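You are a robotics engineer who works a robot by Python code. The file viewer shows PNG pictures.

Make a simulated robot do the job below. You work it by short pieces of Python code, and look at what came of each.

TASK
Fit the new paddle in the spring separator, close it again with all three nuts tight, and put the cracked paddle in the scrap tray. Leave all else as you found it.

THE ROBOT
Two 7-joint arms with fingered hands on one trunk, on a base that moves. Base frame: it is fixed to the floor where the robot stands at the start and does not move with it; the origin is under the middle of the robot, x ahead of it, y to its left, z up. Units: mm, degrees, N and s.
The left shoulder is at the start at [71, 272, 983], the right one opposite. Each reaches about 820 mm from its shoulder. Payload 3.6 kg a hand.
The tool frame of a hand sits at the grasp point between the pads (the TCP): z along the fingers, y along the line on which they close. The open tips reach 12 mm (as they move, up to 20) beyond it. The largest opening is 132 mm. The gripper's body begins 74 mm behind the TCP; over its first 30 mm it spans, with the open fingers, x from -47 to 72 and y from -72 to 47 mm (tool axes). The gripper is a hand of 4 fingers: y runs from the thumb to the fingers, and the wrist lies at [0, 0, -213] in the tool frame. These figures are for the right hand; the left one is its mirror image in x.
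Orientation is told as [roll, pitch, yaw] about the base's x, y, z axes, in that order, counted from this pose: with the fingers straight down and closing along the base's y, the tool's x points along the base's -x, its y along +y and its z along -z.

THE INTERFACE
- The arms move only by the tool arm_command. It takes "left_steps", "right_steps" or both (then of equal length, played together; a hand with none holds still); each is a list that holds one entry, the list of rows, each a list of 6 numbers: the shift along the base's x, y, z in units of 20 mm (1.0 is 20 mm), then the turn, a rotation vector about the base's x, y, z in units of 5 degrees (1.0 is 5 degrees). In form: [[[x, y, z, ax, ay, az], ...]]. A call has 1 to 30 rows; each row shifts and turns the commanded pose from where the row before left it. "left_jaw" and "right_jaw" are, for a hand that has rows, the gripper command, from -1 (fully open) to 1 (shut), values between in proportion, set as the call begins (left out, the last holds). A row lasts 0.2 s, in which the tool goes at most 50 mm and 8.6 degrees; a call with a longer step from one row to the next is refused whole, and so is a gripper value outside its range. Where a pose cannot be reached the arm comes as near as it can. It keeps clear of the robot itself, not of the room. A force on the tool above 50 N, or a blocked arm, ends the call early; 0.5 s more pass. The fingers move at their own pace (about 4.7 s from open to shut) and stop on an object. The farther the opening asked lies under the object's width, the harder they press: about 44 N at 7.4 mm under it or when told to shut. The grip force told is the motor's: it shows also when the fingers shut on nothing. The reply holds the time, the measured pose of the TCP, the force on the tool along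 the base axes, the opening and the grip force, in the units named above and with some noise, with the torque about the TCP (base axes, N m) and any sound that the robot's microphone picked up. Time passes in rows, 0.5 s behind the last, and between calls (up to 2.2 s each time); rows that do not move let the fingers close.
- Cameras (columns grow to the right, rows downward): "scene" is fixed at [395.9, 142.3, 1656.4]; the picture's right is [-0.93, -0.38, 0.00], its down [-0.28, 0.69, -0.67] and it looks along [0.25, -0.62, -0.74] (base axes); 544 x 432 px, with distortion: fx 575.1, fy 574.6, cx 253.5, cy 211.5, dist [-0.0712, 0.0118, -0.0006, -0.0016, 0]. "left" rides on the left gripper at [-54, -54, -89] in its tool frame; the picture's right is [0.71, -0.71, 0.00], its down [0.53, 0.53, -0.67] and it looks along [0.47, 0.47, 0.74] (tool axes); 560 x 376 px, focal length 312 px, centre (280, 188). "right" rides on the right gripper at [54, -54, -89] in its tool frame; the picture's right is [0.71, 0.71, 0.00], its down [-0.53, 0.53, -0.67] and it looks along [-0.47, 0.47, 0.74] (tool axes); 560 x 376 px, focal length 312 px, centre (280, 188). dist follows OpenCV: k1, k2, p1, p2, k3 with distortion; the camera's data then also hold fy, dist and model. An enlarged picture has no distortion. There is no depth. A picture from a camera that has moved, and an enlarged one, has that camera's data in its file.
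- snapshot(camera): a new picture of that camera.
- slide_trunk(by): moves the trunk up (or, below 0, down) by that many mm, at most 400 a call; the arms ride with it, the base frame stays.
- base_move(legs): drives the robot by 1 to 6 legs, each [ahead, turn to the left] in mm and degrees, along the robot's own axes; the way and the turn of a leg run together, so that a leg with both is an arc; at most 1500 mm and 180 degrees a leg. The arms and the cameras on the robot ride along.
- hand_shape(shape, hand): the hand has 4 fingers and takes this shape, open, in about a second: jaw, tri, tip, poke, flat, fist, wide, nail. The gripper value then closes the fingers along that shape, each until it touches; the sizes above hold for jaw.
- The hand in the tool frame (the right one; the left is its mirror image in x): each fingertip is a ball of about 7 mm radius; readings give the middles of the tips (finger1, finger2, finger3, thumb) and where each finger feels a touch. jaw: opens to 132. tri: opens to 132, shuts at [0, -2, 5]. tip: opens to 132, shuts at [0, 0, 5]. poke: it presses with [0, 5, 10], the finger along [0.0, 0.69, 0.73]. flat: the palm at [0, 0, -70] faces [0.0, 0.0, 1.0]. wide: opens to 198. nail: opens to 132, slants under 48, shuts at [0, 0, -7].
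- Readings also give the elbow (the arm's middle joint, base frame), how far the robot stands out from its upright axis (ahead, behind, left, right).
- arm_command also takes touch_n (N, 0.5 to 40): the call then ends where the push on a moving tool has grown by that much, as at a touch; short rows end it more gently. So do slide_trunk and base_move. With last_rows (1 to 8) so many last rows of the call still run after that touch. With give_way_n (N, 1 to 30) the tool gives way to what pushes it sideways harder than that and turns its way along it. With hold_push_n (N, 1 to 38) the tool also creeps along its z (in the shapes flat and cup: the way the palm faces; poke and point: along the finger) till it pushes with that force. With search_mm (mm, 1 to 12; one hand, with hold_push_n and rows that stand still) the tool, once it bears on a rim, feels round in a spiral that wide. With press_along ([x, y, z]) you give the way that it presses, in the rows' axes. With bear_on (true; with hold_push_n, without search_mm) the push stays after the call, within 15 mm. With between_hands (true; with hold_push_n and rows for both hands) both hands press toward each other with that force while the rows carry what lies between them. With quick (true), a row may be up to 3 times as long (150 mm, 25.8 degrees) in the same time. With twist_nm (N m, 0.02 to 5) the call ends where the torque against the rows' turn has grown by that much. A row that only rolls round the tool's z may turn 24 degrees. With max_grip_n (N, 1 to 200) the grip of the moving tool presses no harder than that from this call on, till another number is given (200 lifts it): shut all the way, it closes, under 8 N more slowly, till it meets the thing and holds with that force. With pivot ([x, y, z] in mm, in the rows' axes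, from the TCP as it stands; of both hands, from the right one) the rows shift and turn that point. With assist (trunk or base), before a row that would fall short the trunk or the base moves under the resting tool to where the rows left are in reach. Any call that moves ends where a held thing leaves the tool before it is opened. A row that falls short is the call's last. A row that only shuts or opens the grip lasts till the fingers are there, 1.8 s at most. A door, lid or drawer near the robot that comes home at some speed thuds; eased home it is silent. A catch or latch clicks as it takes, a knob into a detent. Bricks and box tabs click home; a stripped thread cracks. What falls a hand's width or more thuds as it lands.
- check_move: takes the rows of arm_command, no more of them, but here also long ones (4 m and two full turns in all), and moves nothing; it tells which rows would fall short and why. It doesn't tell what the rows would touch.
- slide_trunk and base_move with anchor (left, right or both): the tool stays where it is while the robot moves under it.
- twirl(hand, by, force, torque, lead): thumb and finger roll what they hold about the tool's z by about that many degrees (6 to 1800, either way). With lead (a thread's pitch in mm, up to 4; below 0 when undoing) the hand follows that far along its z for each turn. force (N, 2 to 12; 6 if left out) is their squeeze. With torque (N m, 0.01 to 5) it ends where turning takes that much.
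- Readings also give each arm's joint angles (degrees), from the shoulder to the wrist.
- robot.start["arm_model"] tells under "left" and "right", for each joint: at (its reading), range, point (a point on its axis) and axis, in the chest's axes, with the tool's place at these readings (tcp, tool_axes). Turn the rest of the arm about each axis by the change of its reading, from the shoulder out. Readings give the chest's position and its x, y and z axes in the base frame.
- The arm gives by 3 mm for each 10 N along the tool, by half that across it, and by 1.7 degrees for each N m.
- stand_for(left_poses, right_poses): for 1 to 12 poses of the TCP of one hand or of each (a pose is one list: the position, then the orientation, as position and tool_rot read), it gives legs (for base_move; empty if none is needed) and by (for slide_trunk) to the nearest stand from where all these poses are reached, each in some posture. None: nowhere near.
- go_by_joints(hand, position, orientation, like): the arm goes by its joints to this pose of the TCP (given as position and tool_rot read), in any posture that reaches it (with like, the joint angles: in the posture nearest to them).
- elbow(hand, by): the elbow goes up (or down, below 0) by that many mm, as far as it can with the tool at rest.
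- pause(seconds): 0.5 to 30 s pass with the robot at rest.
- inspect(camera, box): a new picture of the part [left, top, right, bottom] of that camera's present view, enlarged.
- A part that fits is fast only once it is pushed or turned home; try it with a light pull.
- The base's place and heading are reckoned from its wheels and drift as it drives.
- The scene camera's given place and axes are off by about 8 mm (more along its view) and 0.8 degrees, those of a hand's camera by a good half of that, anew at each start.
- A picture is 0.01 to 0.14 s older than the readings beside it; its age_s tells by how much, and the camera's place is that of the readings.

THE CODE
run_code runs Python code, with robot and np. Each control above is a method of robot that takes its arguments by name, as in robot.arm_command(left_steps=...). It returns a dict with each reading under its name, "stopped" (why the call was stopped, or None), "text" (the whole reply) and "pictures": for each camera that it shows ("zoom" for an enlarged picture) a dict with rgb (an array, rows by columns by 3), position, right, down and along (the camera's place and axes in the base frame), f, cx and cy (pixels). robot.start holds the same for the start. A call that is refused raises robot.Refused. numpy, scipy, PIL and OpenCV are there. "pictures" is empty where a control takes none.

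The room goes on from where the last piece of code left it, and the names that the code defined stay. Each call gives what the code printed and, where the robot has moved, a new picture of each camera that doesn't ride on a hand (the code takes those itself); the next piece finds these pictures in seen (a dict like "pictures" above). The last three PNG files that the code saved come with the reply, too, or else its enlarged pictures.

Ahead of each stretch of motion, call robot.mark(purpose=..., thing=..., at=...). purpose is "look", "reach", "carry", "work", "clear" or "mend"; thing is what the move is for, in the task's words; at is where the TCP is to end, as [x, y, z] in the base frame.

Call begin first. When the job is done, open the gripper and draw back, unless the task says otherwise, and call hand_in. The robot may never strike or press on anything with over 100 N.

Request:
begin()

```text
The code runs in /workdir/runs/start0.
time: 0.0
left_position: [350.7, -56.9, 1109.4]
left_tool_rot: [0.0, -0.1, 0.0]
left_force: [0.5, -0.6, 0.7]
left_wrist_torque: [-0.04, 0.01, -0.02]
left_opening: 131.9
left_grip_force: 0.0
left_shape: jaw
left_fingertips: [[-72.7, 0.0, 4.5], [0.2, 73.0, 4.4], [73.8, -0.7, 5.2], [0.1, -72.0, 4.6]]
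left_joint angles: [140.2, 20.6, -61.8, 59.7, -56.9, 115.2, -6.7]
left_elbow: [296.3, 191.1, 1187.1]
right_position: [306.5, -439.4, 1114.4]
right_tool_rot: [0.0, 0.0, 0.0]
right_force: [-0.2, 0.2, 0.5]
right_wrist_torque: [0.01, -0.04, -0.02]
right_opening: 132.0
right_grip_force: 0.0
right_shape: jaw
right_fingertips: [[72.0, -0.4, 4.8], [0.7, 71.9, 5.6], [-71.7, 0.3, 4.7], [0.2, -73.8, 4.9]]
right_joint angles: [25.7, 145.7, 2.4, 86.6, -33.9, 109.7, 97.7]
right_elbow: [42.5, -460.9, 1210.0]
trunk travel left (down, up): [-230.0, 446.0]
robot x, y, heading: [3.4, -1.5, 0.0]
stands out: [431.0, 250.0, 343.0, 528.0]
chest position: [32.6, -0.7, 952.3]
chest axes: [[0.9876, 0.0, -0.1572], [0.0, 1.0, 0.0001], [0.1572, -0.0001, 0.9876]]
at 0 s; pictures: scene
```

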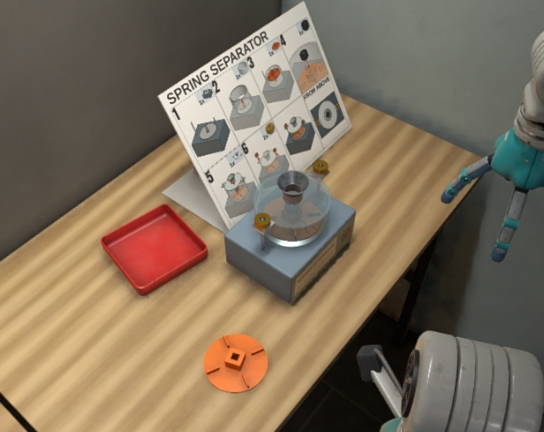

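```python
from PIL import Image
def save(p,name): Image.fromarray(p['rgb']).save(name)
r=robot.inspect(camera='scene',box=[150,0,360,170]); p=r['pictures']['zoom']; save(p,'a.png'); print({k:v for k,v in p.items() if k!='rgb'},p['rgb'].shape)
r=robot.inspect(camera='scene',box=[190,90,360,230]); save(r['pictures']['zoom'],'b.png')
r=robot.inspect(camera='scene',box=[215,150,365,310]); save(r['pictures']['zoom'],'c.png')
print(robot.start.keys()); print(robot.start['arm_model'])
```

```text
{'position': array([ 395.9,  142.3, 1656.4]), 'right': array([-0.9257, -0.3782,  0.    ]), 'down': array([-0.2809,  0.6876, -0.6695]), 'along': array([ 0.2532, -0.6198, -0.7428]), 'f': 1448.8, 'cx': 267.4, 'cy': 539.7, 'age_s': 0.052} (435, 544, 3)
dict_keys(['stopped', 'text', 'time', 'left_position', 'left_tool_rot', 'left_force', 'left_wrist_torque', 'left_opening', 'left_grip_force', 'left_shape', 'left_fingertips', 'left_joint angles', 'left_elbow', 'right_position', 'right_tool_rot', 'right_force', 'right_wrist_torque', 'right_opening', 'right_grip_force', 'right_shape', 'right_fingertips', 'right_joint angles', 'right_elbow', 'trunk travel left (down, up)', 'robot x, y, heading', 'stands out', 'chest position', 'chest axes', 'pictures', 'arm_model'])
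{'left': {'at': [140.21, 20.64, -61.79, 59.68, -56.92, 115.22, -6.74], 'range': [[-66.0, 170.0], [-23.0, 147.0], [-147.0, 147.0], [2.0, 144.0], [-164.0, 164.0], [-115.0, 115.0], [-172.0, 172.0]], 'point': [[19.1, 214.6, 1.4], [31.9, 272.2, 35.4], [91.7, 256.3, 105.6], [221.5, 192.0, 271.6], [245.9, 118.8, 329.9], [253.3, -57.2, 415.6], [262.0, -57.2, 361.3]], 'axis': [[0.0002, -0.9554, -0.2955], [-0.7688, -0.1891, 0.6109], [-0.6383, 0.169, -0.751], [0.6958, -0.2906, -0.6568], [-0.038, 0.8983, -0.4377], [0.9807, 0.1175, 0.1561], [-0.1572, 0.0002, 0.9876]], 'slides': [False, False, False, False, False, False, False], 'tcp': [286.8, -57.2, 205.4], 'tool_axes': [[-0.9876, -0.0001, -0.1572], [0.0, 1.0, -0.0002], [0.1572, -0.0002, -0.9876]]}, 'right': {'at': [25.73, 145.75, 2.36, 86.63, -33.86, 109.7, 97.73], 'range': [[-66.0, 170.0], [-23.0, 147.0], [-147.0, 147.0], [2.0, 144.0], [-164.0, 164.0], [-115.0, 115.0], [-172.0, 172.0]], 'point': [[19.1, -214.5, 1.4], [27.8, -282.0, 3.3], [2.4, -336.4, 75.1], [-31.0, -458.6, 255.4], [39.6, -464.0, 321.2], [209.6, -439.2, 415.1], [218.3, -439.2, 360.8]], 'axis': [[-0.0002, -0.9553, 0.2956], [-0.9005, -0.1283, -0.4155], [-0.2712, -0.5811, 0.7673], [-0.3767, 0.7977, 0.4709], [0.8683, 0.1269, 0.4796], [-0.133, 0.9909, -0.0214], [0.1573, -0.0003, -0.9876]], 'slides': [False, False, False, False, False, False, False], 'tcp': [243.1, -439.2, 204.9], 'tool_axes': [[-0.9876, -0.0002, -0.1573], [-0.0002, 1.0, -0.0003], [0.1573, -0.0003, -0.9876]]}}
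at 0 s; pictures: a.png, b.png, c.png
```

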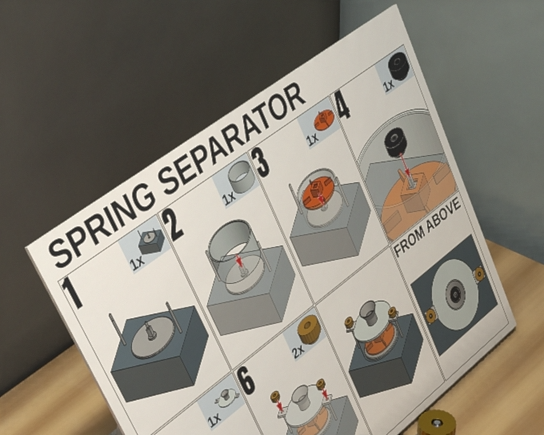

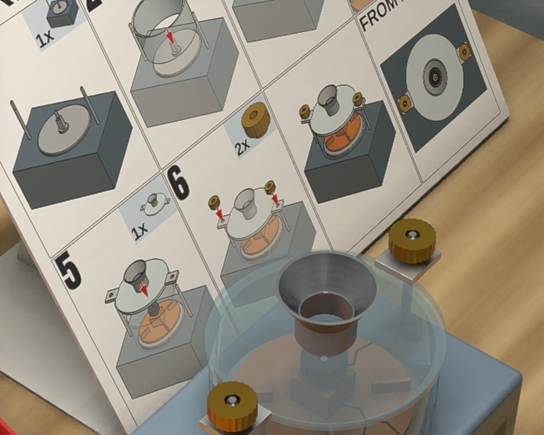

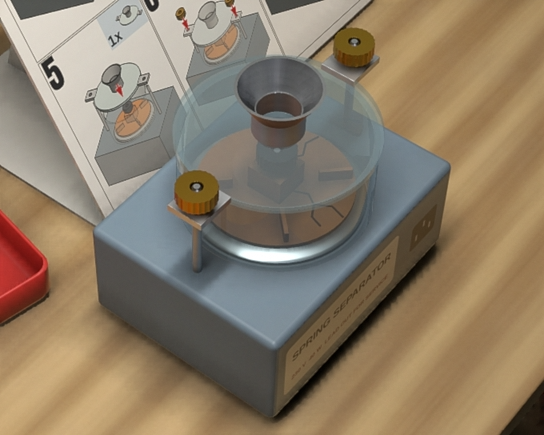

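```python
def zoom(cam,box,name,scale=2):
    r=robot.inspect(camera=cam,box=box); p=r['pictures']['zoom']
    im=Image.fromarray(p['rgb']); im=im.resize((im.width*scale,im.height*scale),Image.LANCZOS); im.save(name)
    return p
z1=zoom('scene',[255,20,345,100],'a.png')
z2=zoom('scene',[180,60,280,160],'b.png')
z3=zoom('scene',[190,325,280,397],'c.png')
```

```text
at 0 s; pictures: a.png, b.png, c.png
```

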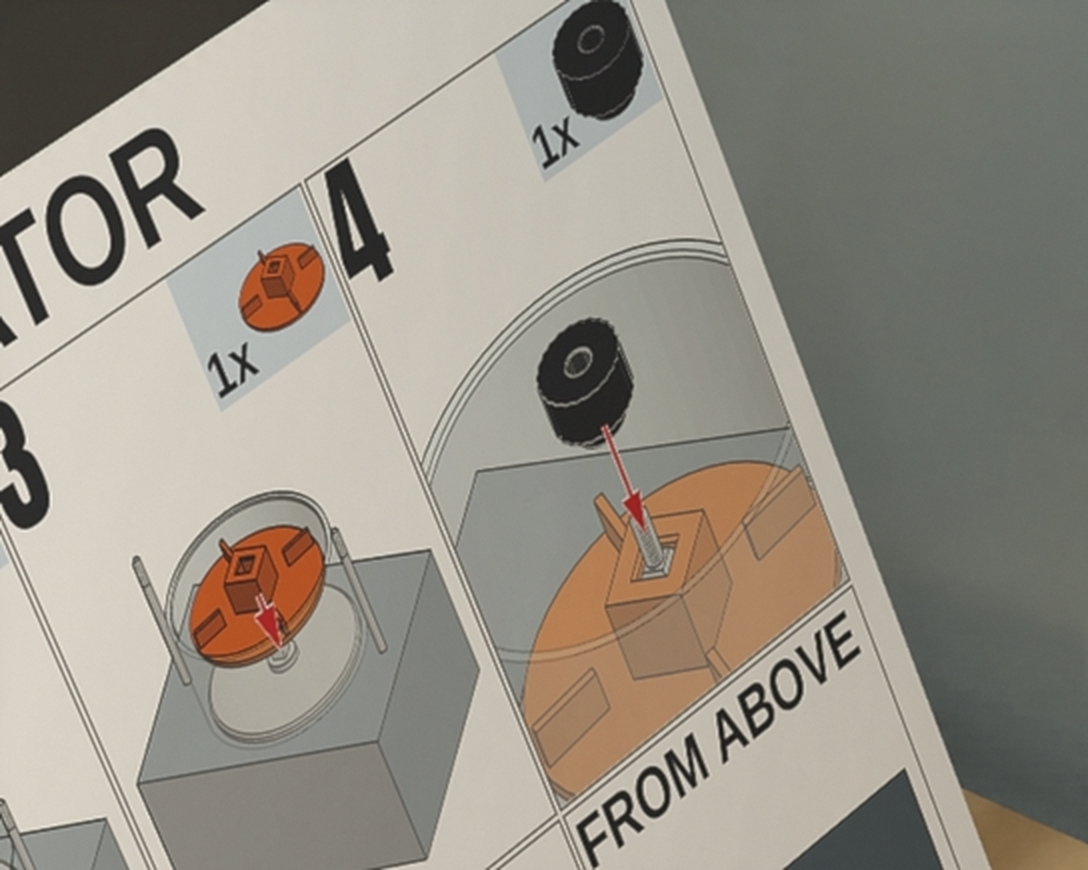

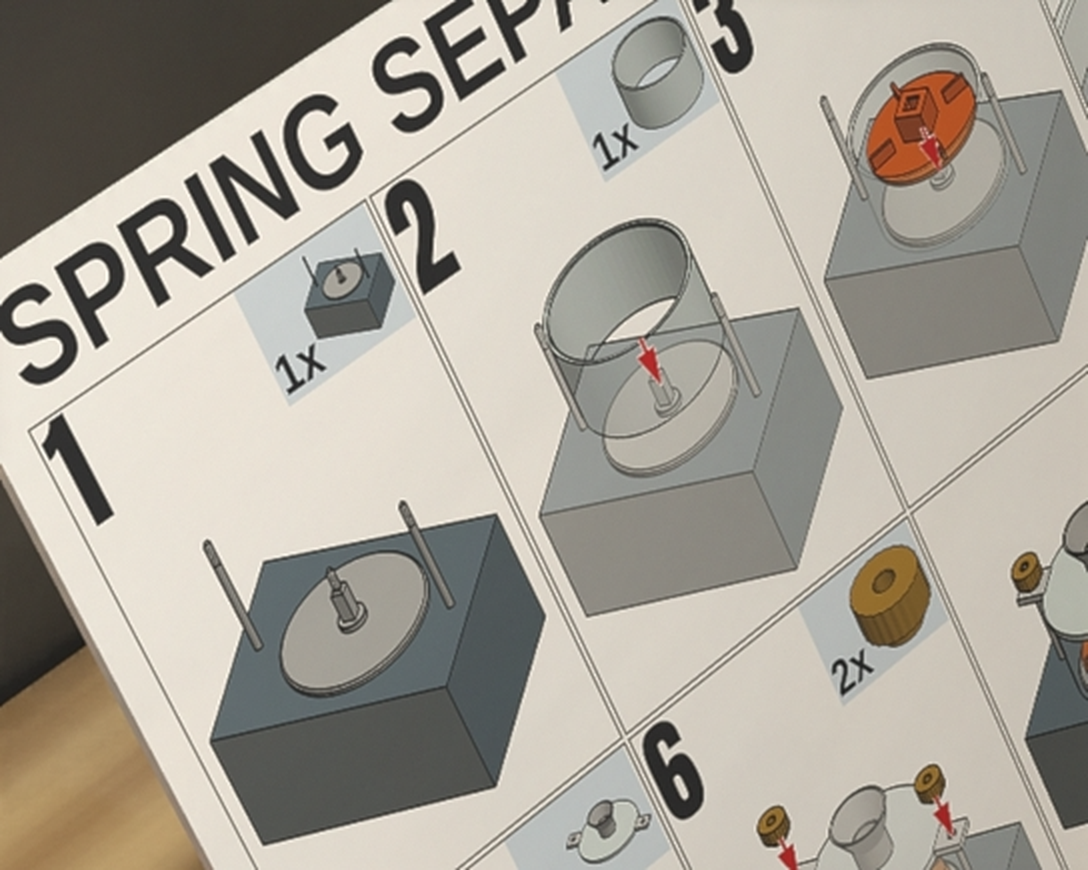

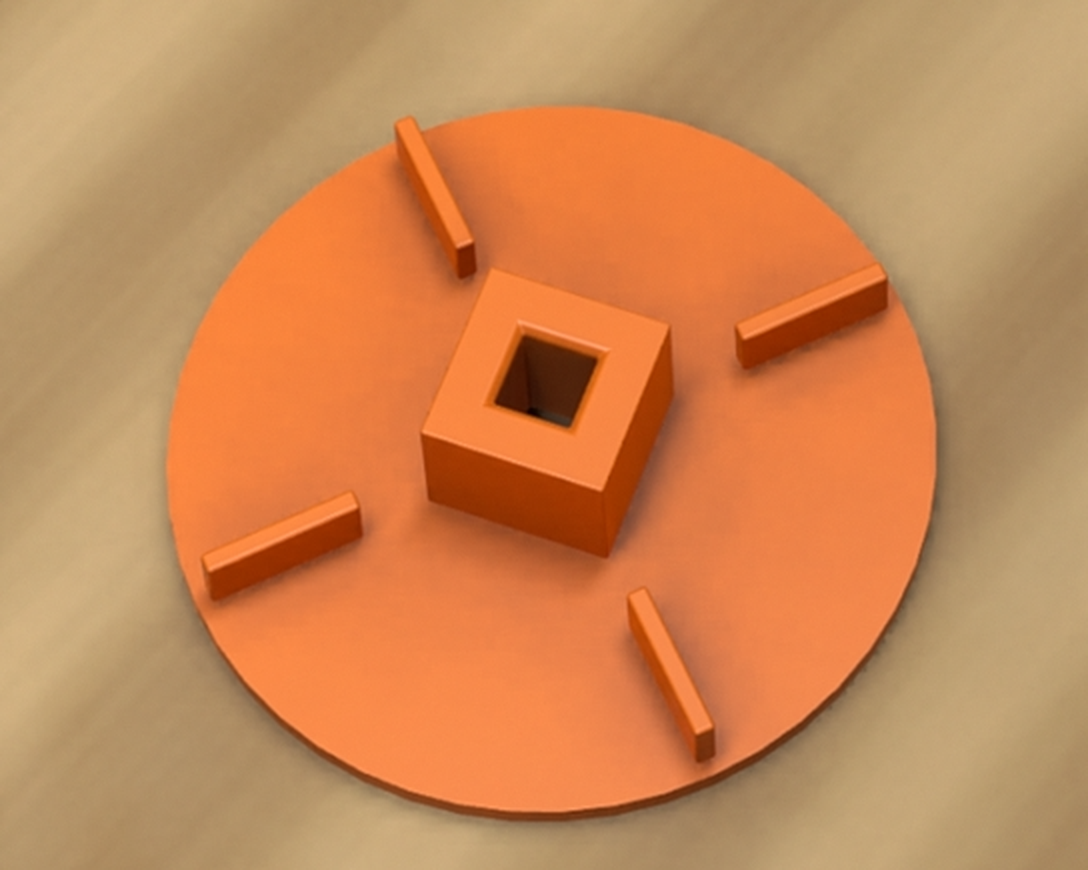

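```python
def snap(cam,name,scale=2):
    r=robot.snapshot(camera=cam); p=r['pictures'][cam]
    im=Image.fromarray(p['rgb']); im=im.resize((im.width*scale,im.height*scale),Image.LANCZOS); im.save(name)
    return p
L0=snap('left','a.png'); R0=snap('right','b.png')
z4=zoom('scene',[245,155,340,255],'c.png')
for p in (L0,R0,z4): print({k:v for k,v in p.items() if k!='rgb'},p['rgb'].shape)
```

```text
{'position': array([ 402.8, -111.2, 1198. ]), 'right': array([-0.7083, -0.7059, -0.0013]), 'down': array([-0.5258,  0.5263,  0.6683]), 'along': array([-0.471,  0.474, -0.744]), 'f': 311.5, 'cx': 280.0, 'cy': 188.0, 'age_s': 0.031} (376, 560, 3)
{'position': array([ 252.3, -493.1, 1203.8]), 'right': array([-7.074e-01,  7.068e-01, -4.000e-04]), 'down': array([0.5254, 0.5262, 0.6687]), 'along': array([ 0.4728,  0.4728, -0.7436]), 'f': 311.5, 'cx': 280.0, 'cy': 188.0, 'age_s': 0.048} (376, 560, 3)
{'position': array([ 395.9,  142.3, 1656.4]), 'right': array([-0.9257, -0.3782,  0.    ]), 'down': array([-0.2809,  0.6876, -0.6695]), 'along': array([ 0.2532, -0.6198, -0.7428]), 'f': 2493.9, 'cx': 102.3, 'cy': 245.9, 'age_s': 0.052} (435, 544, 3)
at 0 s; pictures: a.png, b.png, c.png
```

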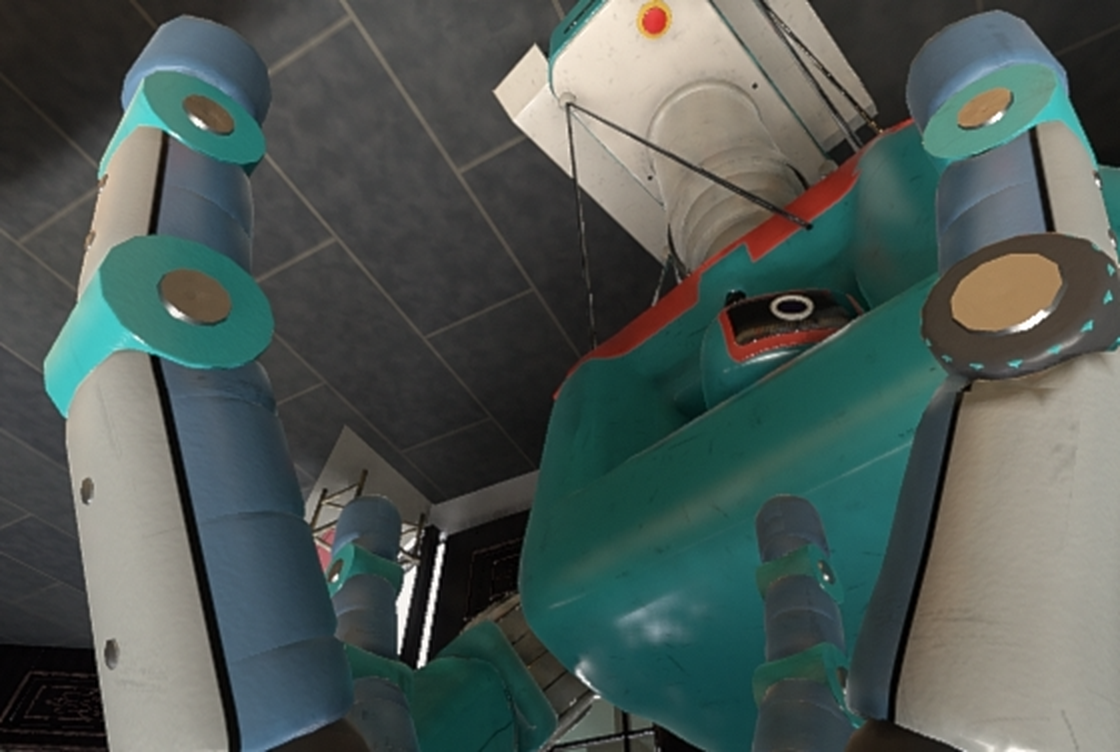

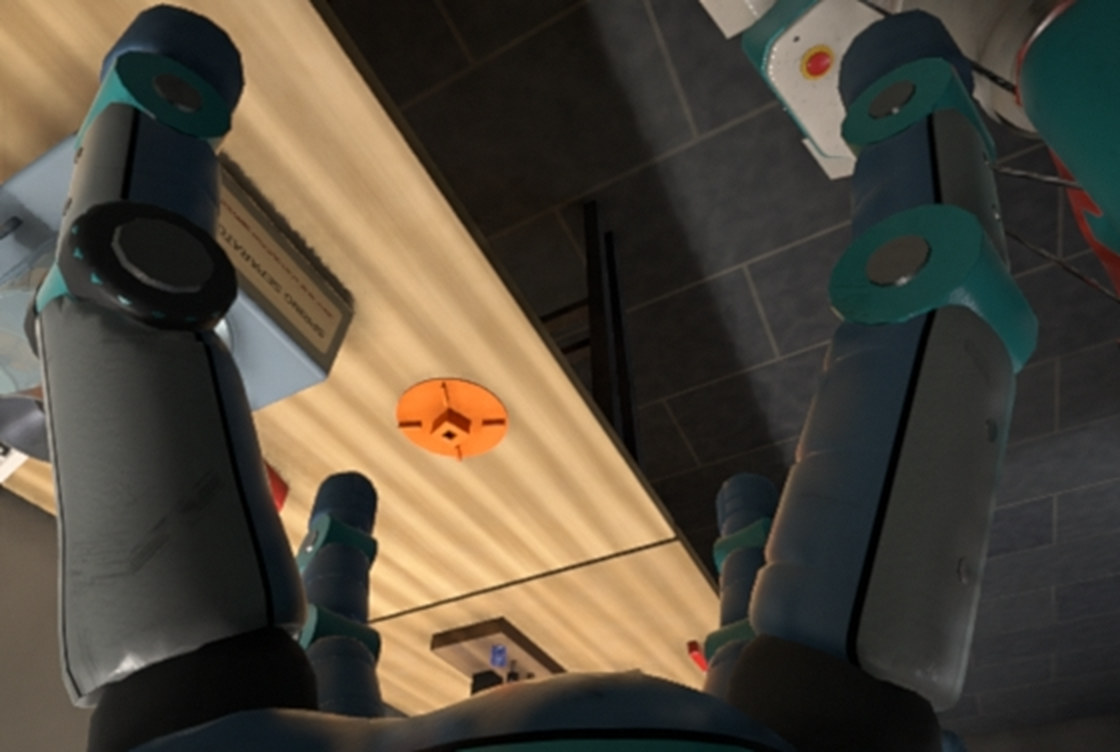

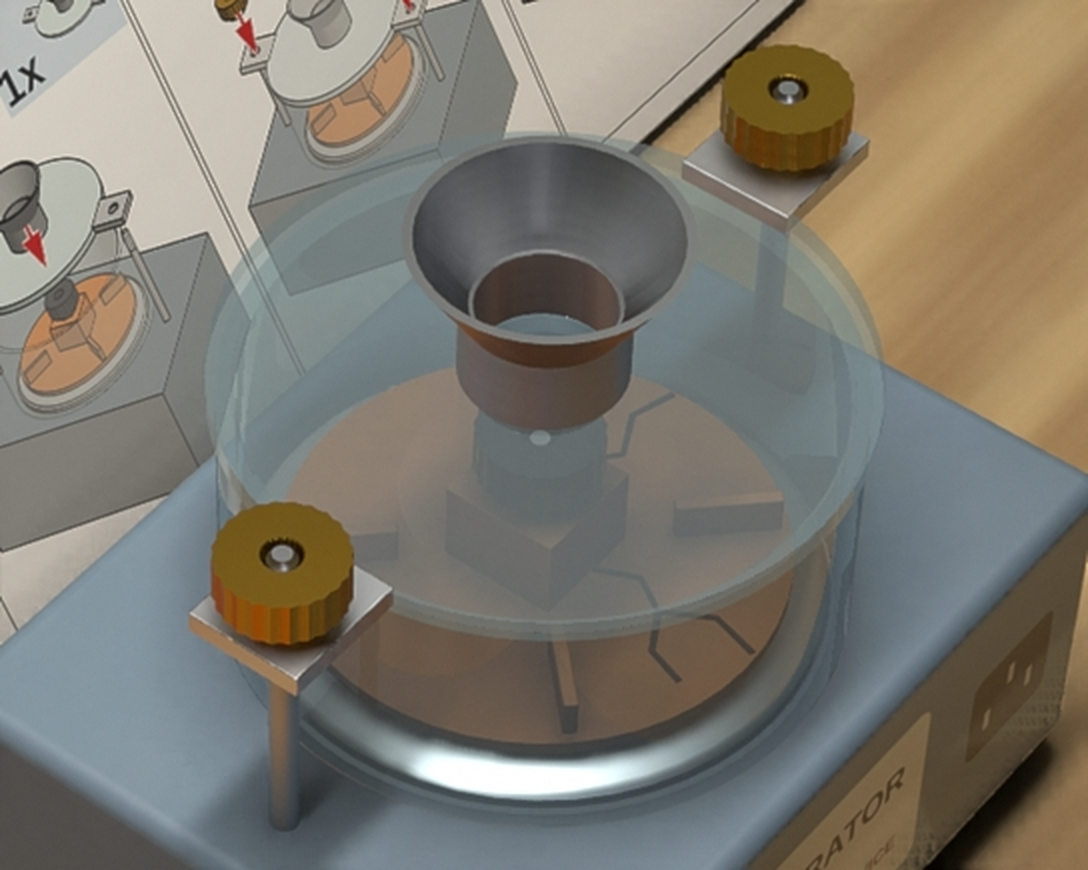

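```python
z5=zoom('scene',[280,215,370,310],'a.png')
zr1=zoom('right',[85,60,205,210],'b.png')
zr2=zoom('right',[180,175,275,240],'c.png')
for p in (z5,zr1,zr2,z3): print({k:v for k,v in p.items() if k!='rgb'},p['rgb'].shape)
```

```text
{'position': array([ 395.9,  142.3, 1656.4]), 'right': array([-0.9257, -0.3782,  0.    ]), 'down': array([-0.2809,  0.6876, -0.6695]), 'along': array([ 0.2532, -0.6198, -0.7428]), 'f': 2616.2, 'cx': -55.2, 'cy': -16.2, 'age_s': 0.052} (435, 544, 3)
{'position': array([ 252.3, -493.1, 1203.8]), 'right': array([-7.074e-01,  7.068e-01, -4.000e-04]), 'down': array([0.5254, 0.5262, 0.6687]), 'along': array([ 0.4728,  0.4728, -0.7436]), 'f': 780.7, 'cx': 618.4, 'cy': 320.9, 'age_s': 0.048} (376, 560, 3)
{'position': array([ 252.3, -493.1, 1203.8]), 'right': array([-7.074e-01,  7.068e-01, -4.000e-04]), 'down': array([0.5254, 0.5262, 0.6687]), 'along': array([ 0.4728,  0.4728, -0.7436]), 'f': 1801.7, 'cx': 583.7, 'cy': 75.2, 'age_s': 0.048} (376, 560, 3)
{'position': array([ 395.9,  142.3, 1656.4]), 'right': array([-0.9257, -0.3782,  0.    ]), 'down': array([-0.2809,  0.6876, -0.6695]), 'along': array([ 0.2532, -0.6198, -0.7428]), 'f': 3415.6, 'cx': 382.0, 'cy': -677.1, 'age_s': 0.052} (435, 544, 3)
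at 0 s; pictures: a.png, b.png, c.png
```

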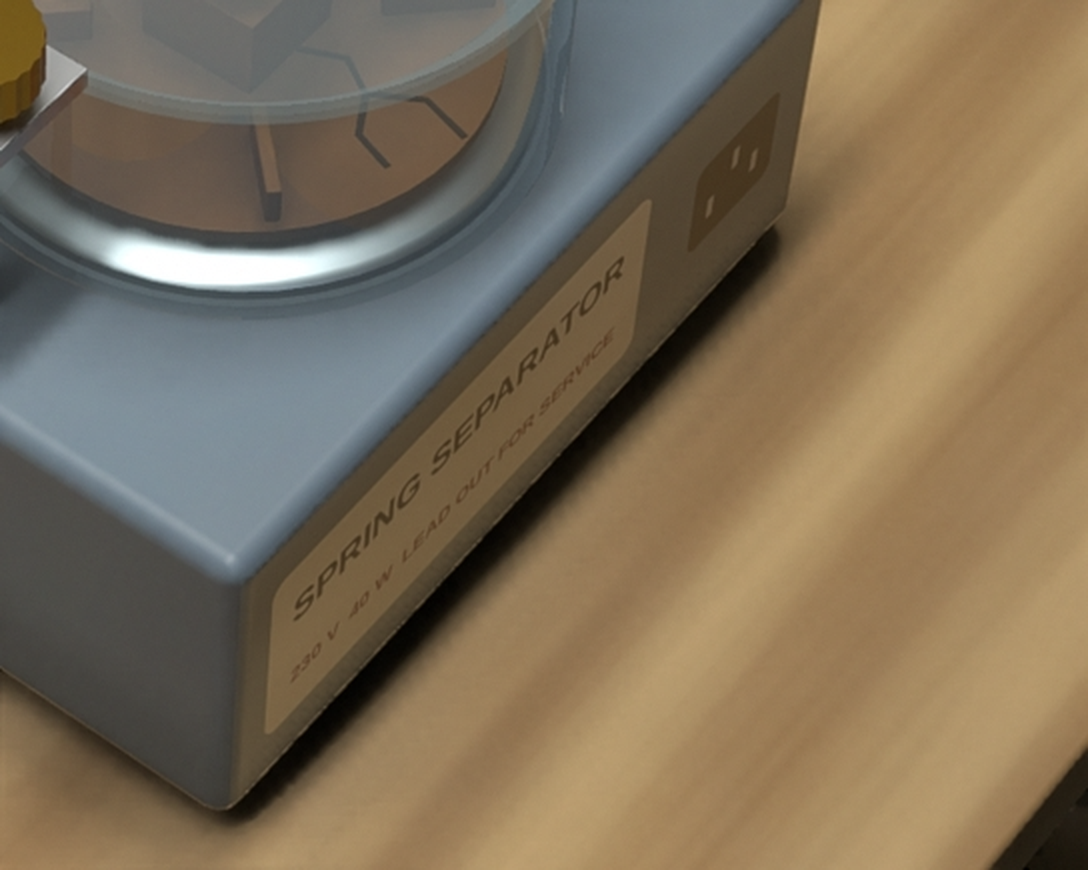

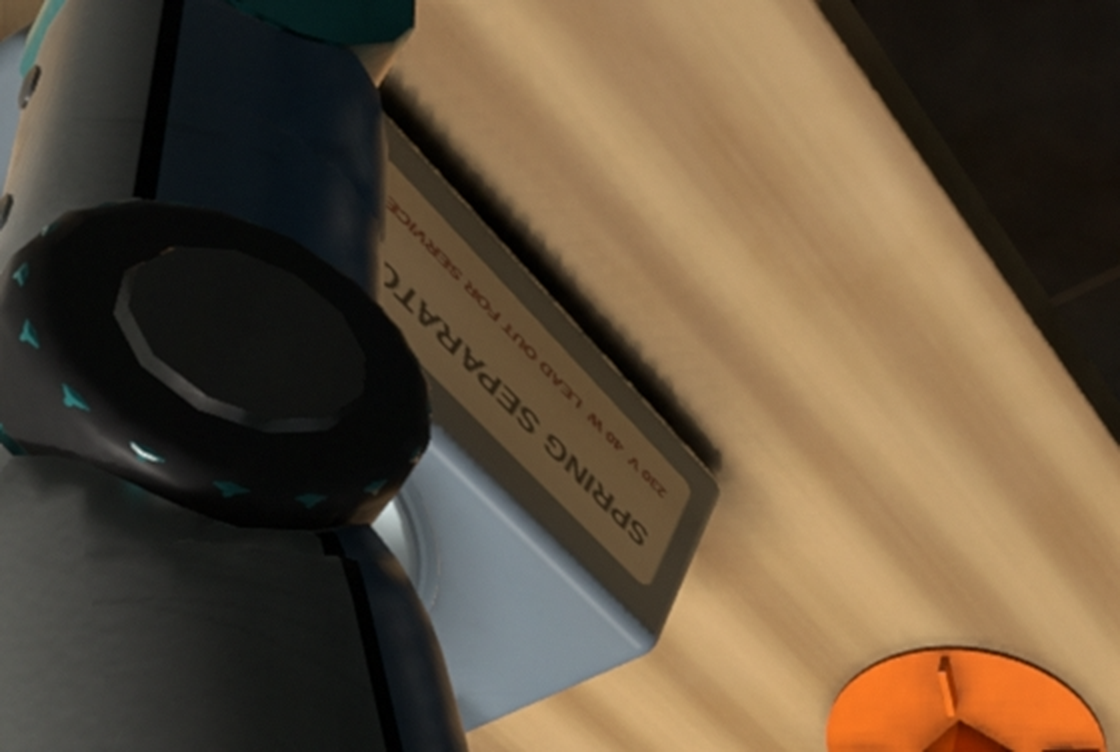

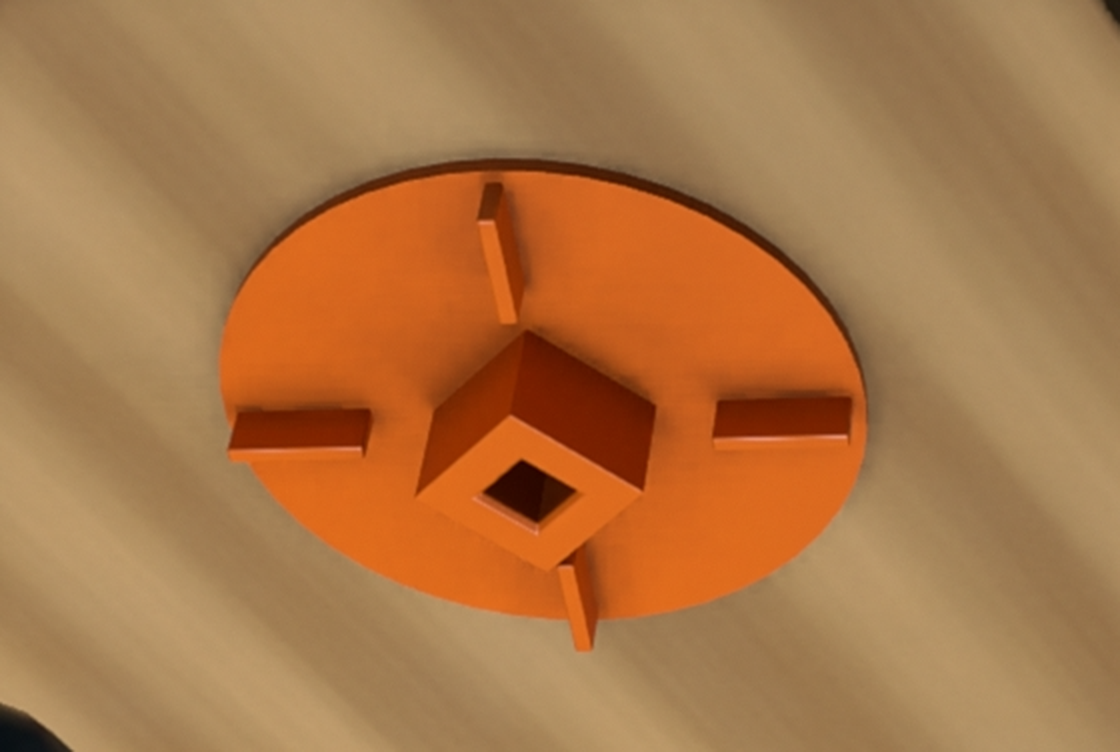

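```python
np.set_printoptions(precision=1,suppress=True)
def ray(p,u,v,s=2):
    u=(u+0.5)/s-0.5; v=(v+0.5)/s-0.5
    d=p['along']+p['right']*(u-p['cx'])/p['f']+p['down']*(v-p['cy'])/p['f']
    return np.array(p['position'],float),d/np.linalg.norm(d)
def tri(*rays):
    A=np.zeros((3,3));b=np.zeros(3)
    for o,d in rays:
        M=np.eye(3)-np.outer(d,d);A+=M;b+=M@o
    x=np.linalg.solve(A,b)
    return x,[round(float(np.linalg.norm(np.cross(x-o,d))),1) for o,d in rays]
def onz(r,z):
    o,d=r; return o+d*(z-o[2])/d[2]
def proj(p,X,s=2):
    d=np.array(X,float)-p['position']; zz=d@p['along']
    return np.array([(p['cx']+p['f']*(d@p['right'])/zz+0.5)*s-0.5,(p['cy']+p['f']*(d@p['down'])/zz+0.5)*s-0.5])
# hub corners
sc=[(492,267),(670,325),(605,491),(421,432)]
rc=[(416,495),(512,416),(644,492),(549,571)]
for a,b in zip(sc,rc): print(tri(ray(z3,*a),ray(zr2,*b)))
print('hub bottom',tri(ray(z3,609,556),ray(zr2,656,405)))
print('box top corner',tri(ray(z5,232,568),ray(zr1,652,646)))
print('box bot corner',tri(ray(z5,224,810),ray(zr1,720,485)))
print('label',tri(ray(z5,266,735),ray(zr1,692,488)))
```

```text
(array([ 614.7, -277.3,  820.2]), [13.7, 13.7])
(array([ 589.2, -278.1,  821. ]), [14.1, 14.1])
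(array([ 588.4, -252.7,  820.3]), [14.5, 14.5])
(array([ 614.2, -251.4,  819.8]), [14.1, 14.1])
hub bottom (array([ 588.4, -252.7,  801.6]), [14.7, 14.7])
box top corner (array([ 555.3, -399.1,  886.6]), [11.2, 11.2])
box bot corner (array([ 554.2, -397.8,  812. ]), [13.1, 13.1])
label (array([ 549.3, -406.8,  827.2]), [12.6, 12.6])
at 0 s; pictures: none, as the robot has not moved
```

```python
import cv2
z6=zoom('scene',[420,150,544,270],'a.png')
S0=snap('scene','b.png')
print({k:v for k,v in S0.items() if k!='rgb'})
def sray(u,v,p=None,s=1):
    p=p or S0
    K=np.array([[p['f'],0,p['cx']],[0,p['fy'],p['cy']],[0,0,1]])
    x=cv2.undistortPoints(np.array([[[(u+.5)/s-.5,(v+.5)/s-.5]]],float),K,np.array(p['dist'],float))[0,0]
    d=p['along']+p['right']*x[0]+p['down']*x[1]
    return np.array(p['position'],float),d/np.linalg.norm(d)
for n,uv in dict(edge1=(290,431),edge2=(478,160),corner_back=(352,97),backedge=(0,258),trayA=(101,240),trayB=(165,204),trayC=(208,250),trayD=(143,294),cardfootA=(161,192),cardfootB=(228,232),cardR=(353,128),boxL=(226,265),boxF=(293,304),boxR=(351,249),seam1=(0,395),seam2=(35,431)).items():
    print(n,onz(sray(*uv),800))
```

```text
{'position': array([ 395.9,  142.3, 1656.4]), 'right': array([-0.9, -0.4,  0. ]), 'down': array([-0.3,  0.7, -0.7]), 'along': array([ 0.3, -0.6, -0.7]), 'f': 575.1, 'cx': 253.5, 'cy': 211.5, 'fy': 574.6, 'dist': array([-0.1,  0. , -0. , -0. ,  0. ]), 'model': 'radial', 'age_s': 0.052}
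edge1 [ 468.6 -181.3  800. ]
edge2 [ 286. -902.  800.]
corner_back [  606.9 -1015.1   800. ]
backedge [1086.3 -281.3  800. ]
trayA [ 931.7 -392.6  800. ]
trayB [ 861.9 -523.3  800. ]
trayC [ 730.4 -448.9  800. ]
trayD [ 795.  -314.6  800. ]
cardfootA [ 885.7 -550.2  800. ]
cardfootB [ 713.4 -503.9  800. ]
cardR [ 572.8 -900.9  800. ]
boxL [ 684.5 -429.5  800. ]
boxF [ 540.9 -396.   800. ]
boxR [ 480.1 -553.5  800. ]
seam1 [910.5 -58.9 800. ]
seam2 [824.2 -32.9 800. ]
at 0 s; pictures: a.png, b.png
```

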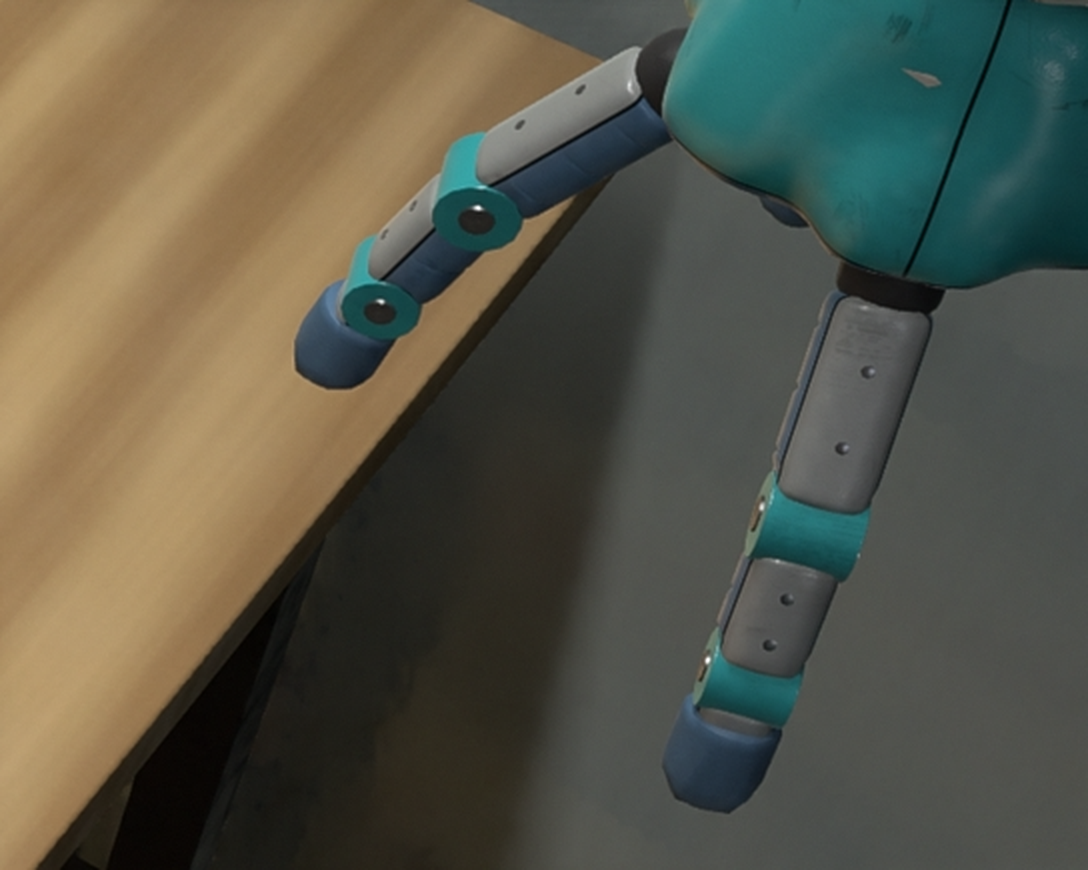

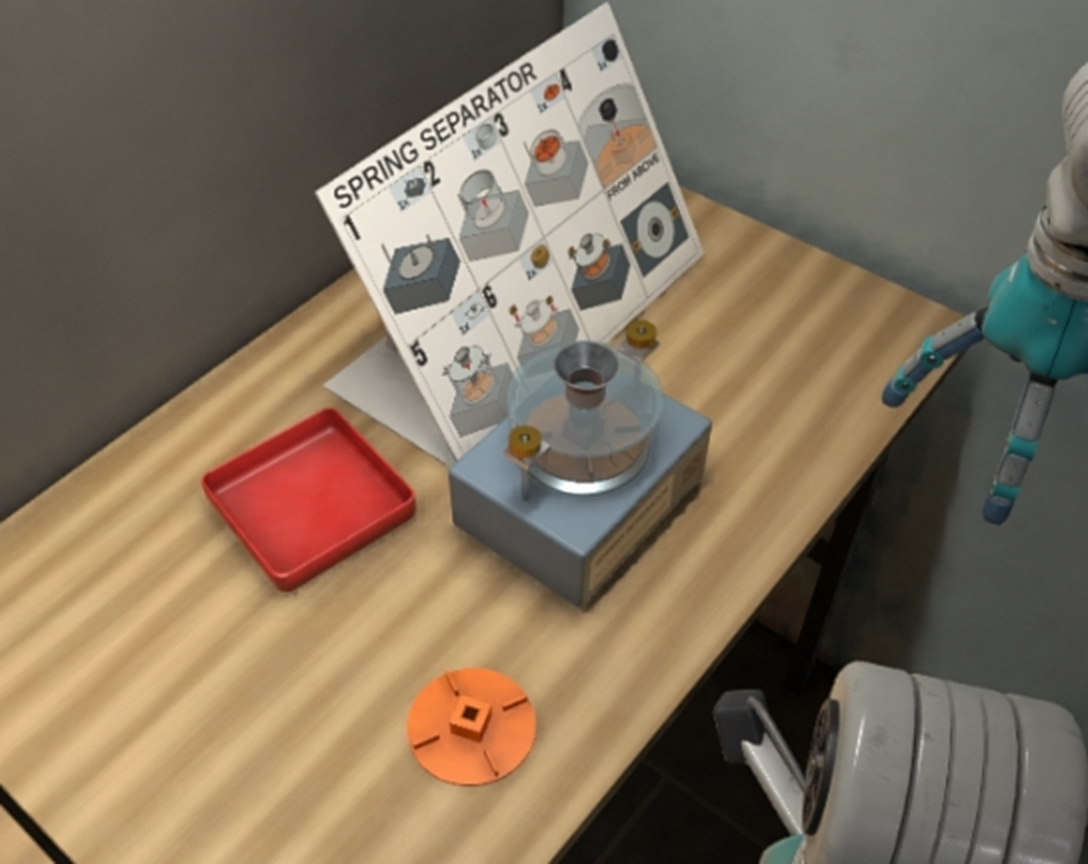

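```python
np.set_printoptions(precision=2,suppress=True)
from scipy.spatial.transform import Rotation as Rot
R0m=np.diag([-1.,1,-1])
def Rtool(rpy): return Rot.from_euler('xyz',rpy,degrees=True).as_matrix()@R0m
r=robot.snapshot(camera='right'); print(r['text'])
P=np.array(robot.start['right_position']); 
for t in ([-73,0,5],[0,73,5],[0,-73,5],[73,0,5]):
    X=P+R0m@np.array(t); print(t,proj(z6,X),proj(R0,X), np.linalg.norm(X-z6['position'])/z6['f']/2)
```

```text
taken
[-73, 0, 5] [211.49 289.51] [352.51 504.37] 0.1957012751305775
[0, 73, 5] [559.58 688.08] [765.53 504.6 ] 0.18434561680386072
[0, -73, 5] [660.88 141.32] [187.23  54.54] 0.2101953810749059
[73, 0, 5] [1035.59  512.18] [929.08  54.96] 0.1996657596391699
at 0 s; pictures: none, as the robot has not moved
```

```python
f1=zoom('right',[0,0,255,172],'a.png')
f2=zoom('right',[305,0,560,172],'b.png')
f3=zoom('right',[135,190,410,375],'c.png')
for p in (f1,f2,f3): print({k:v for k,v in p.items() if k!='rgb'})
r=robot.snapshot(camera='right'); print(r.keys())
```

```text
{'position': array([ 252.3, -493.1, 1203.8]), 'right': array([-0.71,  0.71, -0.  ]), 'down': array([0.53, 0.53, 0.67]), 'along': array([ 0.47,  0.47, -0.74]), 'f': 680.9, 'cx': 612.1, 'cy': 411.0, 'age_s': 0.048}
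{'position': array([ 252.3, -493.1, 1203.8]), 'right': array([-0.71,  0.71, -0.  ]), 'down': array([0.53, 0.53, 0.67]), 'along': array([ 0.47,  0.47, -0.74]), 'f': 680.9, 'cx': -52.1, 'cy': 411.0, 'age_s': 0.048}
{'position': array([ 252.3, -493.1, 1203.8]), 'right': array([-0.71,  0.71, -0.  ]), 'down': array([0.53, 0.53, 0.67]), 'along': array([ 0.47,  0.47, -0.74]), 'f': 633.0, 'cx': 295.2, 'cy': -4.1, 'age_s': 0.048}
dict_keys(['stopped', 'text', 'taken', 'pictures'])
at 0 s; pictures: a.png, b.png, c.png
```

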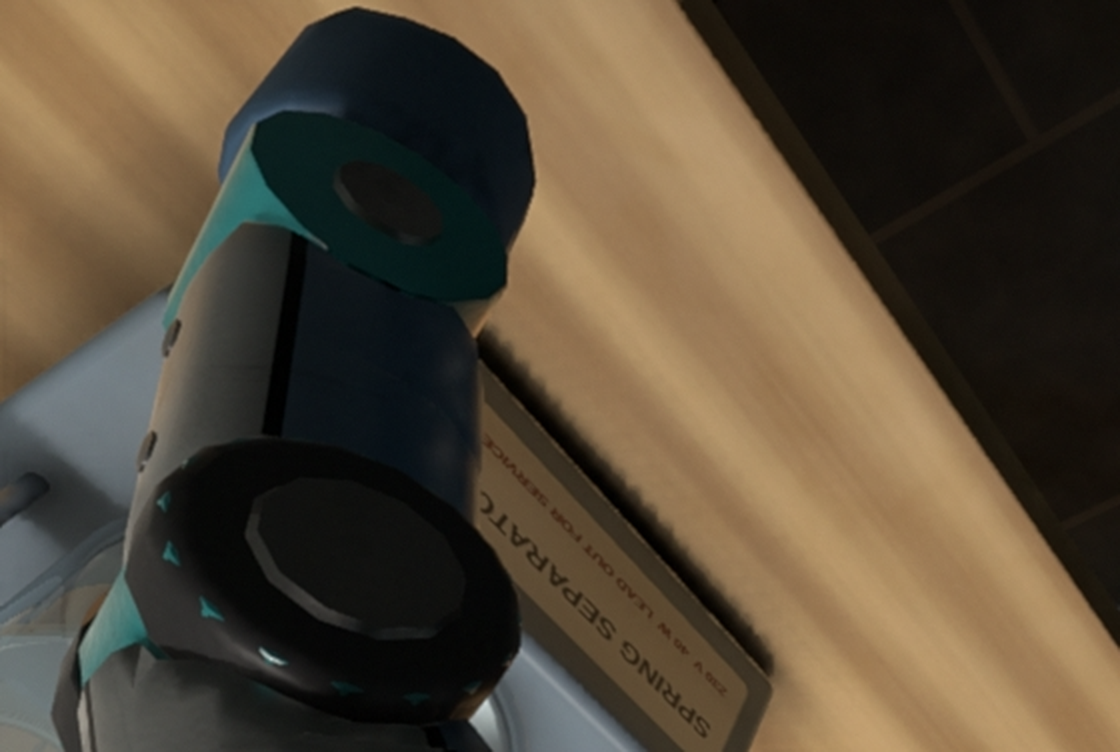

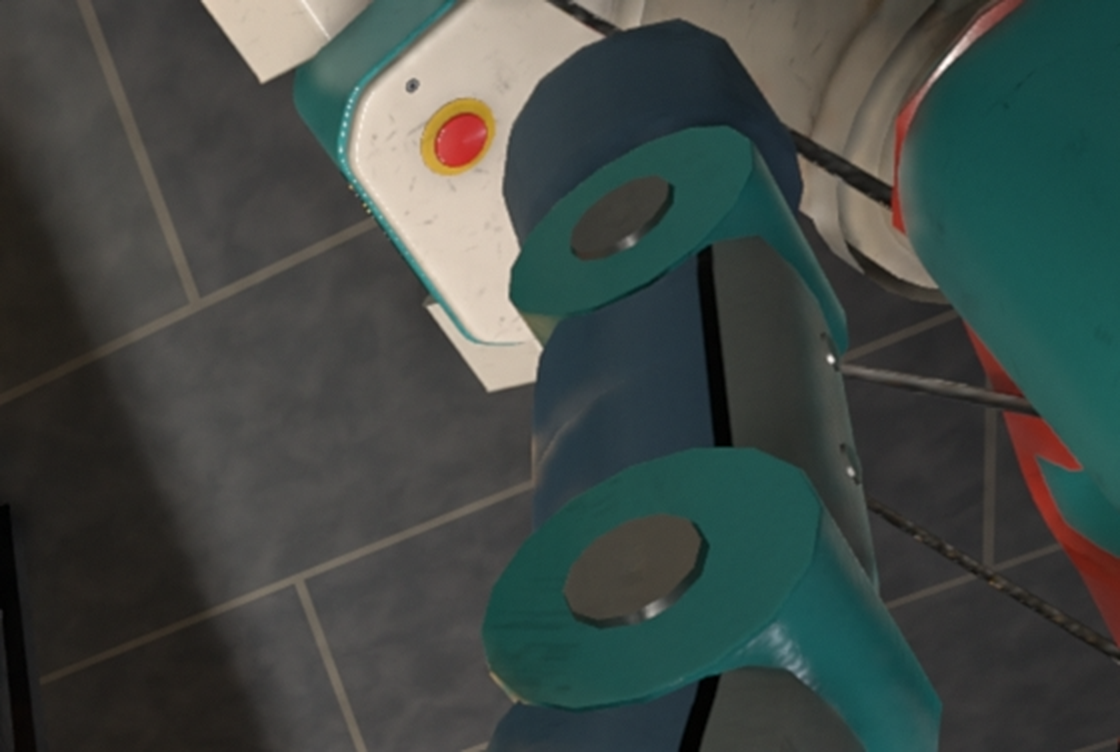

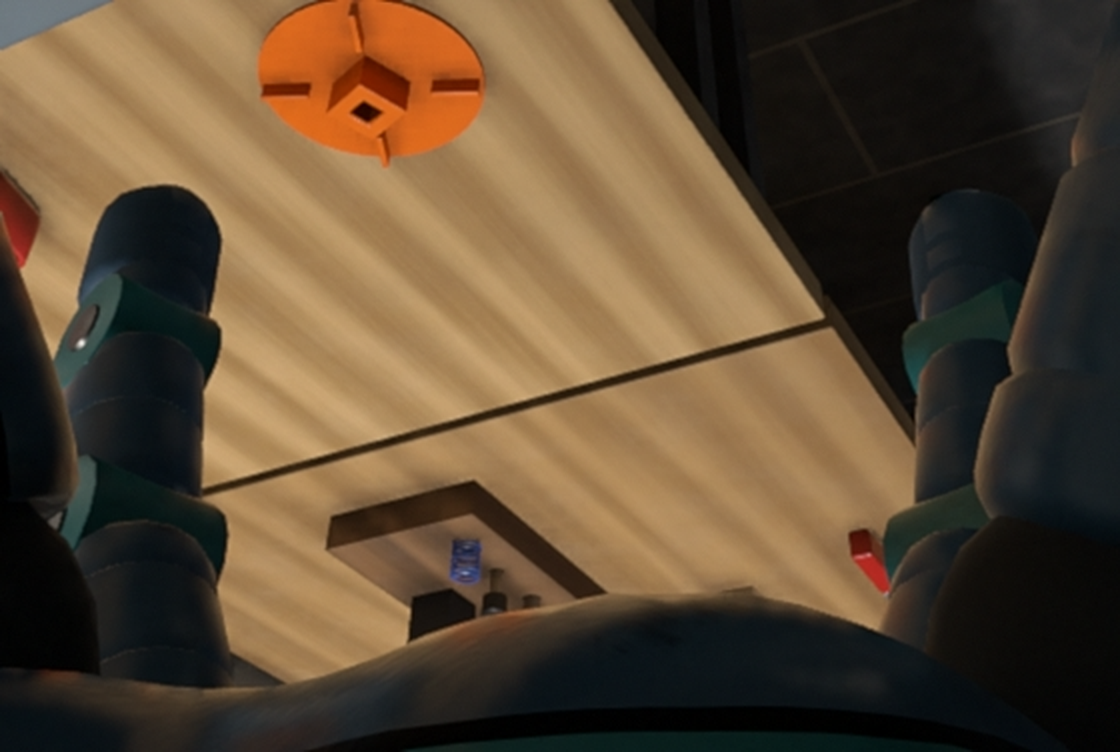

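```python
from scipy.optimize import least_squares
def camR(p): 
    M=np.array([p['right'],p['down'],p['along']],float).T
    U,_,Vt=np.linalg.svd(M); return U@Vt
def corr(p,c):
    R=camR(p); q=dict(p); q['position']=np.array(p['position'],float)+R@c[:3]
    R2=R@Rot.from_rotvec(np.radians(c[3:6])).as_matrix()
    q['right'],q['down'],q['along']=R2.T; return q
P0=np.array(R0['position'])-R0m@np.array([54,-54,-89.]); print(P0)
def fin(k,r,w,z):  # k: radial dir in tool, w: lateral vector
    return P0+R0m@(np.array(k,float)*r+np.array(w,float)+np.array([0,0,z]))
pts={'h0':[(z3,'s',492,267),(zr2,'r',416,495)],'h1':[(z3,'s',670,325),(zr2,'r',512,416)],'h2':[(z3,'s',605,491),(zr2,'r',644,492)],'h3':[(z3,'s',421,432),(zr2,'r',549,571)],
'hb':[(z3,'s',609,556),(zr2,'r',656,405)],'bt':[(z5,'s',232,568),(zr1,'r',650,645)],'lab':[(z5,'s',267,733),(zr1,'r',690,488)],'lab2':[(z5,'s',278,587),(zr1,'r',648,584)],
'stud':[(z4,'s',285,822)]}
del pts['stud']
names=list(pts)
def res(x):
    cs,cr=x[:6],x[6:12]; r1,w1,zz1,r2,w2,zz2=x[12:18]; out=[]
    C={'s':cs,'r':cr}
    def ob(p,c,X,u,v,sig): out.extend((proj(corr(p,C[c]),X)-[u,v])/sig)
    ob(f1,'r',fin([0,-1,0],r1,[w1,0,0],zz1),391,198,4)
    ob(f2,'r',fin([1,0,0],r1,[0,-w1,0],zz1),620,214,4)
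    ob(f2,'r',fin([1,0,0],r2,[0,-w2,0],zz2),633,565,4)
    ob(f3,'r',fin([-1,0,0],r1,[0,-w1,0],zz1),84,327,3)
    ob(z6,'s',fin([-1,0,0],r1,[0,w1,0],zz1),379,312,2)
    ob(z6,'s',fin([-1,0,0],r2,[0,w2,0],zz2),476,219,2)
    ob(z6,'s',fin([0,1,0],r1,[-w1,0,0],zz1),705,666,2)
    ob(z6,'s',fin([0,1,0],r2,[-w2,0,0],zz2),756,515,2)
    ob(f3,'r',fin([-1,0,0],73,[0,0,0],5),155,247,6); ob(f3,'r',fin([0,1,0],73,[0,0,0],5),974,251,6)
    ob(f1,'r',fin([0,-1,0],73,[0,0,0],5),400,125,20); ob(f2,'r',fin([1,0,0],73,[0,0,0],5),635,138,20)
    ob(z6,'s',fin([-1,0,0],73,[0,0,0],5),335,350,6); ob(z6,'s',fin([0,1,0],73,[0,0,0],5),716,772,6)
    for i,n in enumerate(names):
        for p,c,u,v in pts[n]: ob(p,c,x[18+3*i:21+3*i],u,v,2)
    out.extend(cs/[8,8,14,.8,.8,.8]); out.extend(cr/[4.5,4.5,6,.45,.45,.45])
    return np.array(out)
x0=np.r_[np.zeros(12),68,8,-8,55,9,-35,np.concatenate([tri(*[ray(p,u,v) for p,c,u,v in pts[n]])[0] for n in names])]
s=least_squares(res,x0); x=s.x; sd=np.sqrt(np.diag(np.linalg.inv(s.jac.T@s.jac)))
print(x[:6],sd[:6]);print(x[6:12],sd[6:12]);print(x[12:18],s.cost); print(s.fun)
for i,n in enumerate(names): print(n,x[18+3*i:21+3*i],sd[18+3*i:21+3*i])
CS,CR=x[:6].copy(),x[6:12].copy()
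```

```text
[ 306.3 -439.1 1114.8]
[ -2.94 -12.66  26.65   0.11  -0.77   0.6 ] [4.99 3.49 5.42 0.25 0.36 0.21]
[ 3.55  0.87 -3.45  0.18 -0.13 -0.47] [0.49 0.72 0.76 0.26 0.22 0.17]
[ 68.23   6.62 -12.44  58.35   7.37 -39.16] 9.571484269691222
[ 0.23  0.79  0.26 -0.18  0.1  -0.3  -0.6  -0.29 -0.05 -0.24 -0.11  0.56
 -0.29  0.42  0.73 -0.57 -0.48 -0.68  0.15 -0.07  0.02  0.5  -0.09  0.45
 -0.11 -0.43 -0.83 -0.89  0.11  0.19 -0.23  0.11 -0.14 -0.22  0.27 -0.12
 -0.22 -0.34  0.45 -0.2   0.17  0.28 -0.36  0.16 -0.18 -0.27  0.36 -0.16
  0.26  0.56 -0.84  0.39 -0.13 -0.24  0.39 -0.18  0.19  0.4  -0.61  0.28
 -0.37 -1.58  1.9   0.14 -0.96  0.75  0.79  0.19 -0.57  0.41 -0.29 -1.05]
h0 [ 627.   -281.04  823.16] [3.1  1.7  3.68]
h1 [ 601.57 -281.85  823.62] [2.87 1.68 3.62]
h2 [ 600.22 -256.74  823.56] [2.85 1.78 3.68]
h3 [ 625.85 -255.43  823.4 ] [3.08 1.8  3.74]
hb [ 600.43 -256.95  804.69] [2.93 1.82 3.91]
bt [ 570.75 -402.61  885.05] [2.48 1.3  2.73]
lab [ 565.07 -411.24  824.73] [2.73 1.53 3.5 ]
lab2 [ 564.68 -411.36  871.07] [2.51 1.35 2.89]
at 0 s; pictures: none, as the robot has not moved
```

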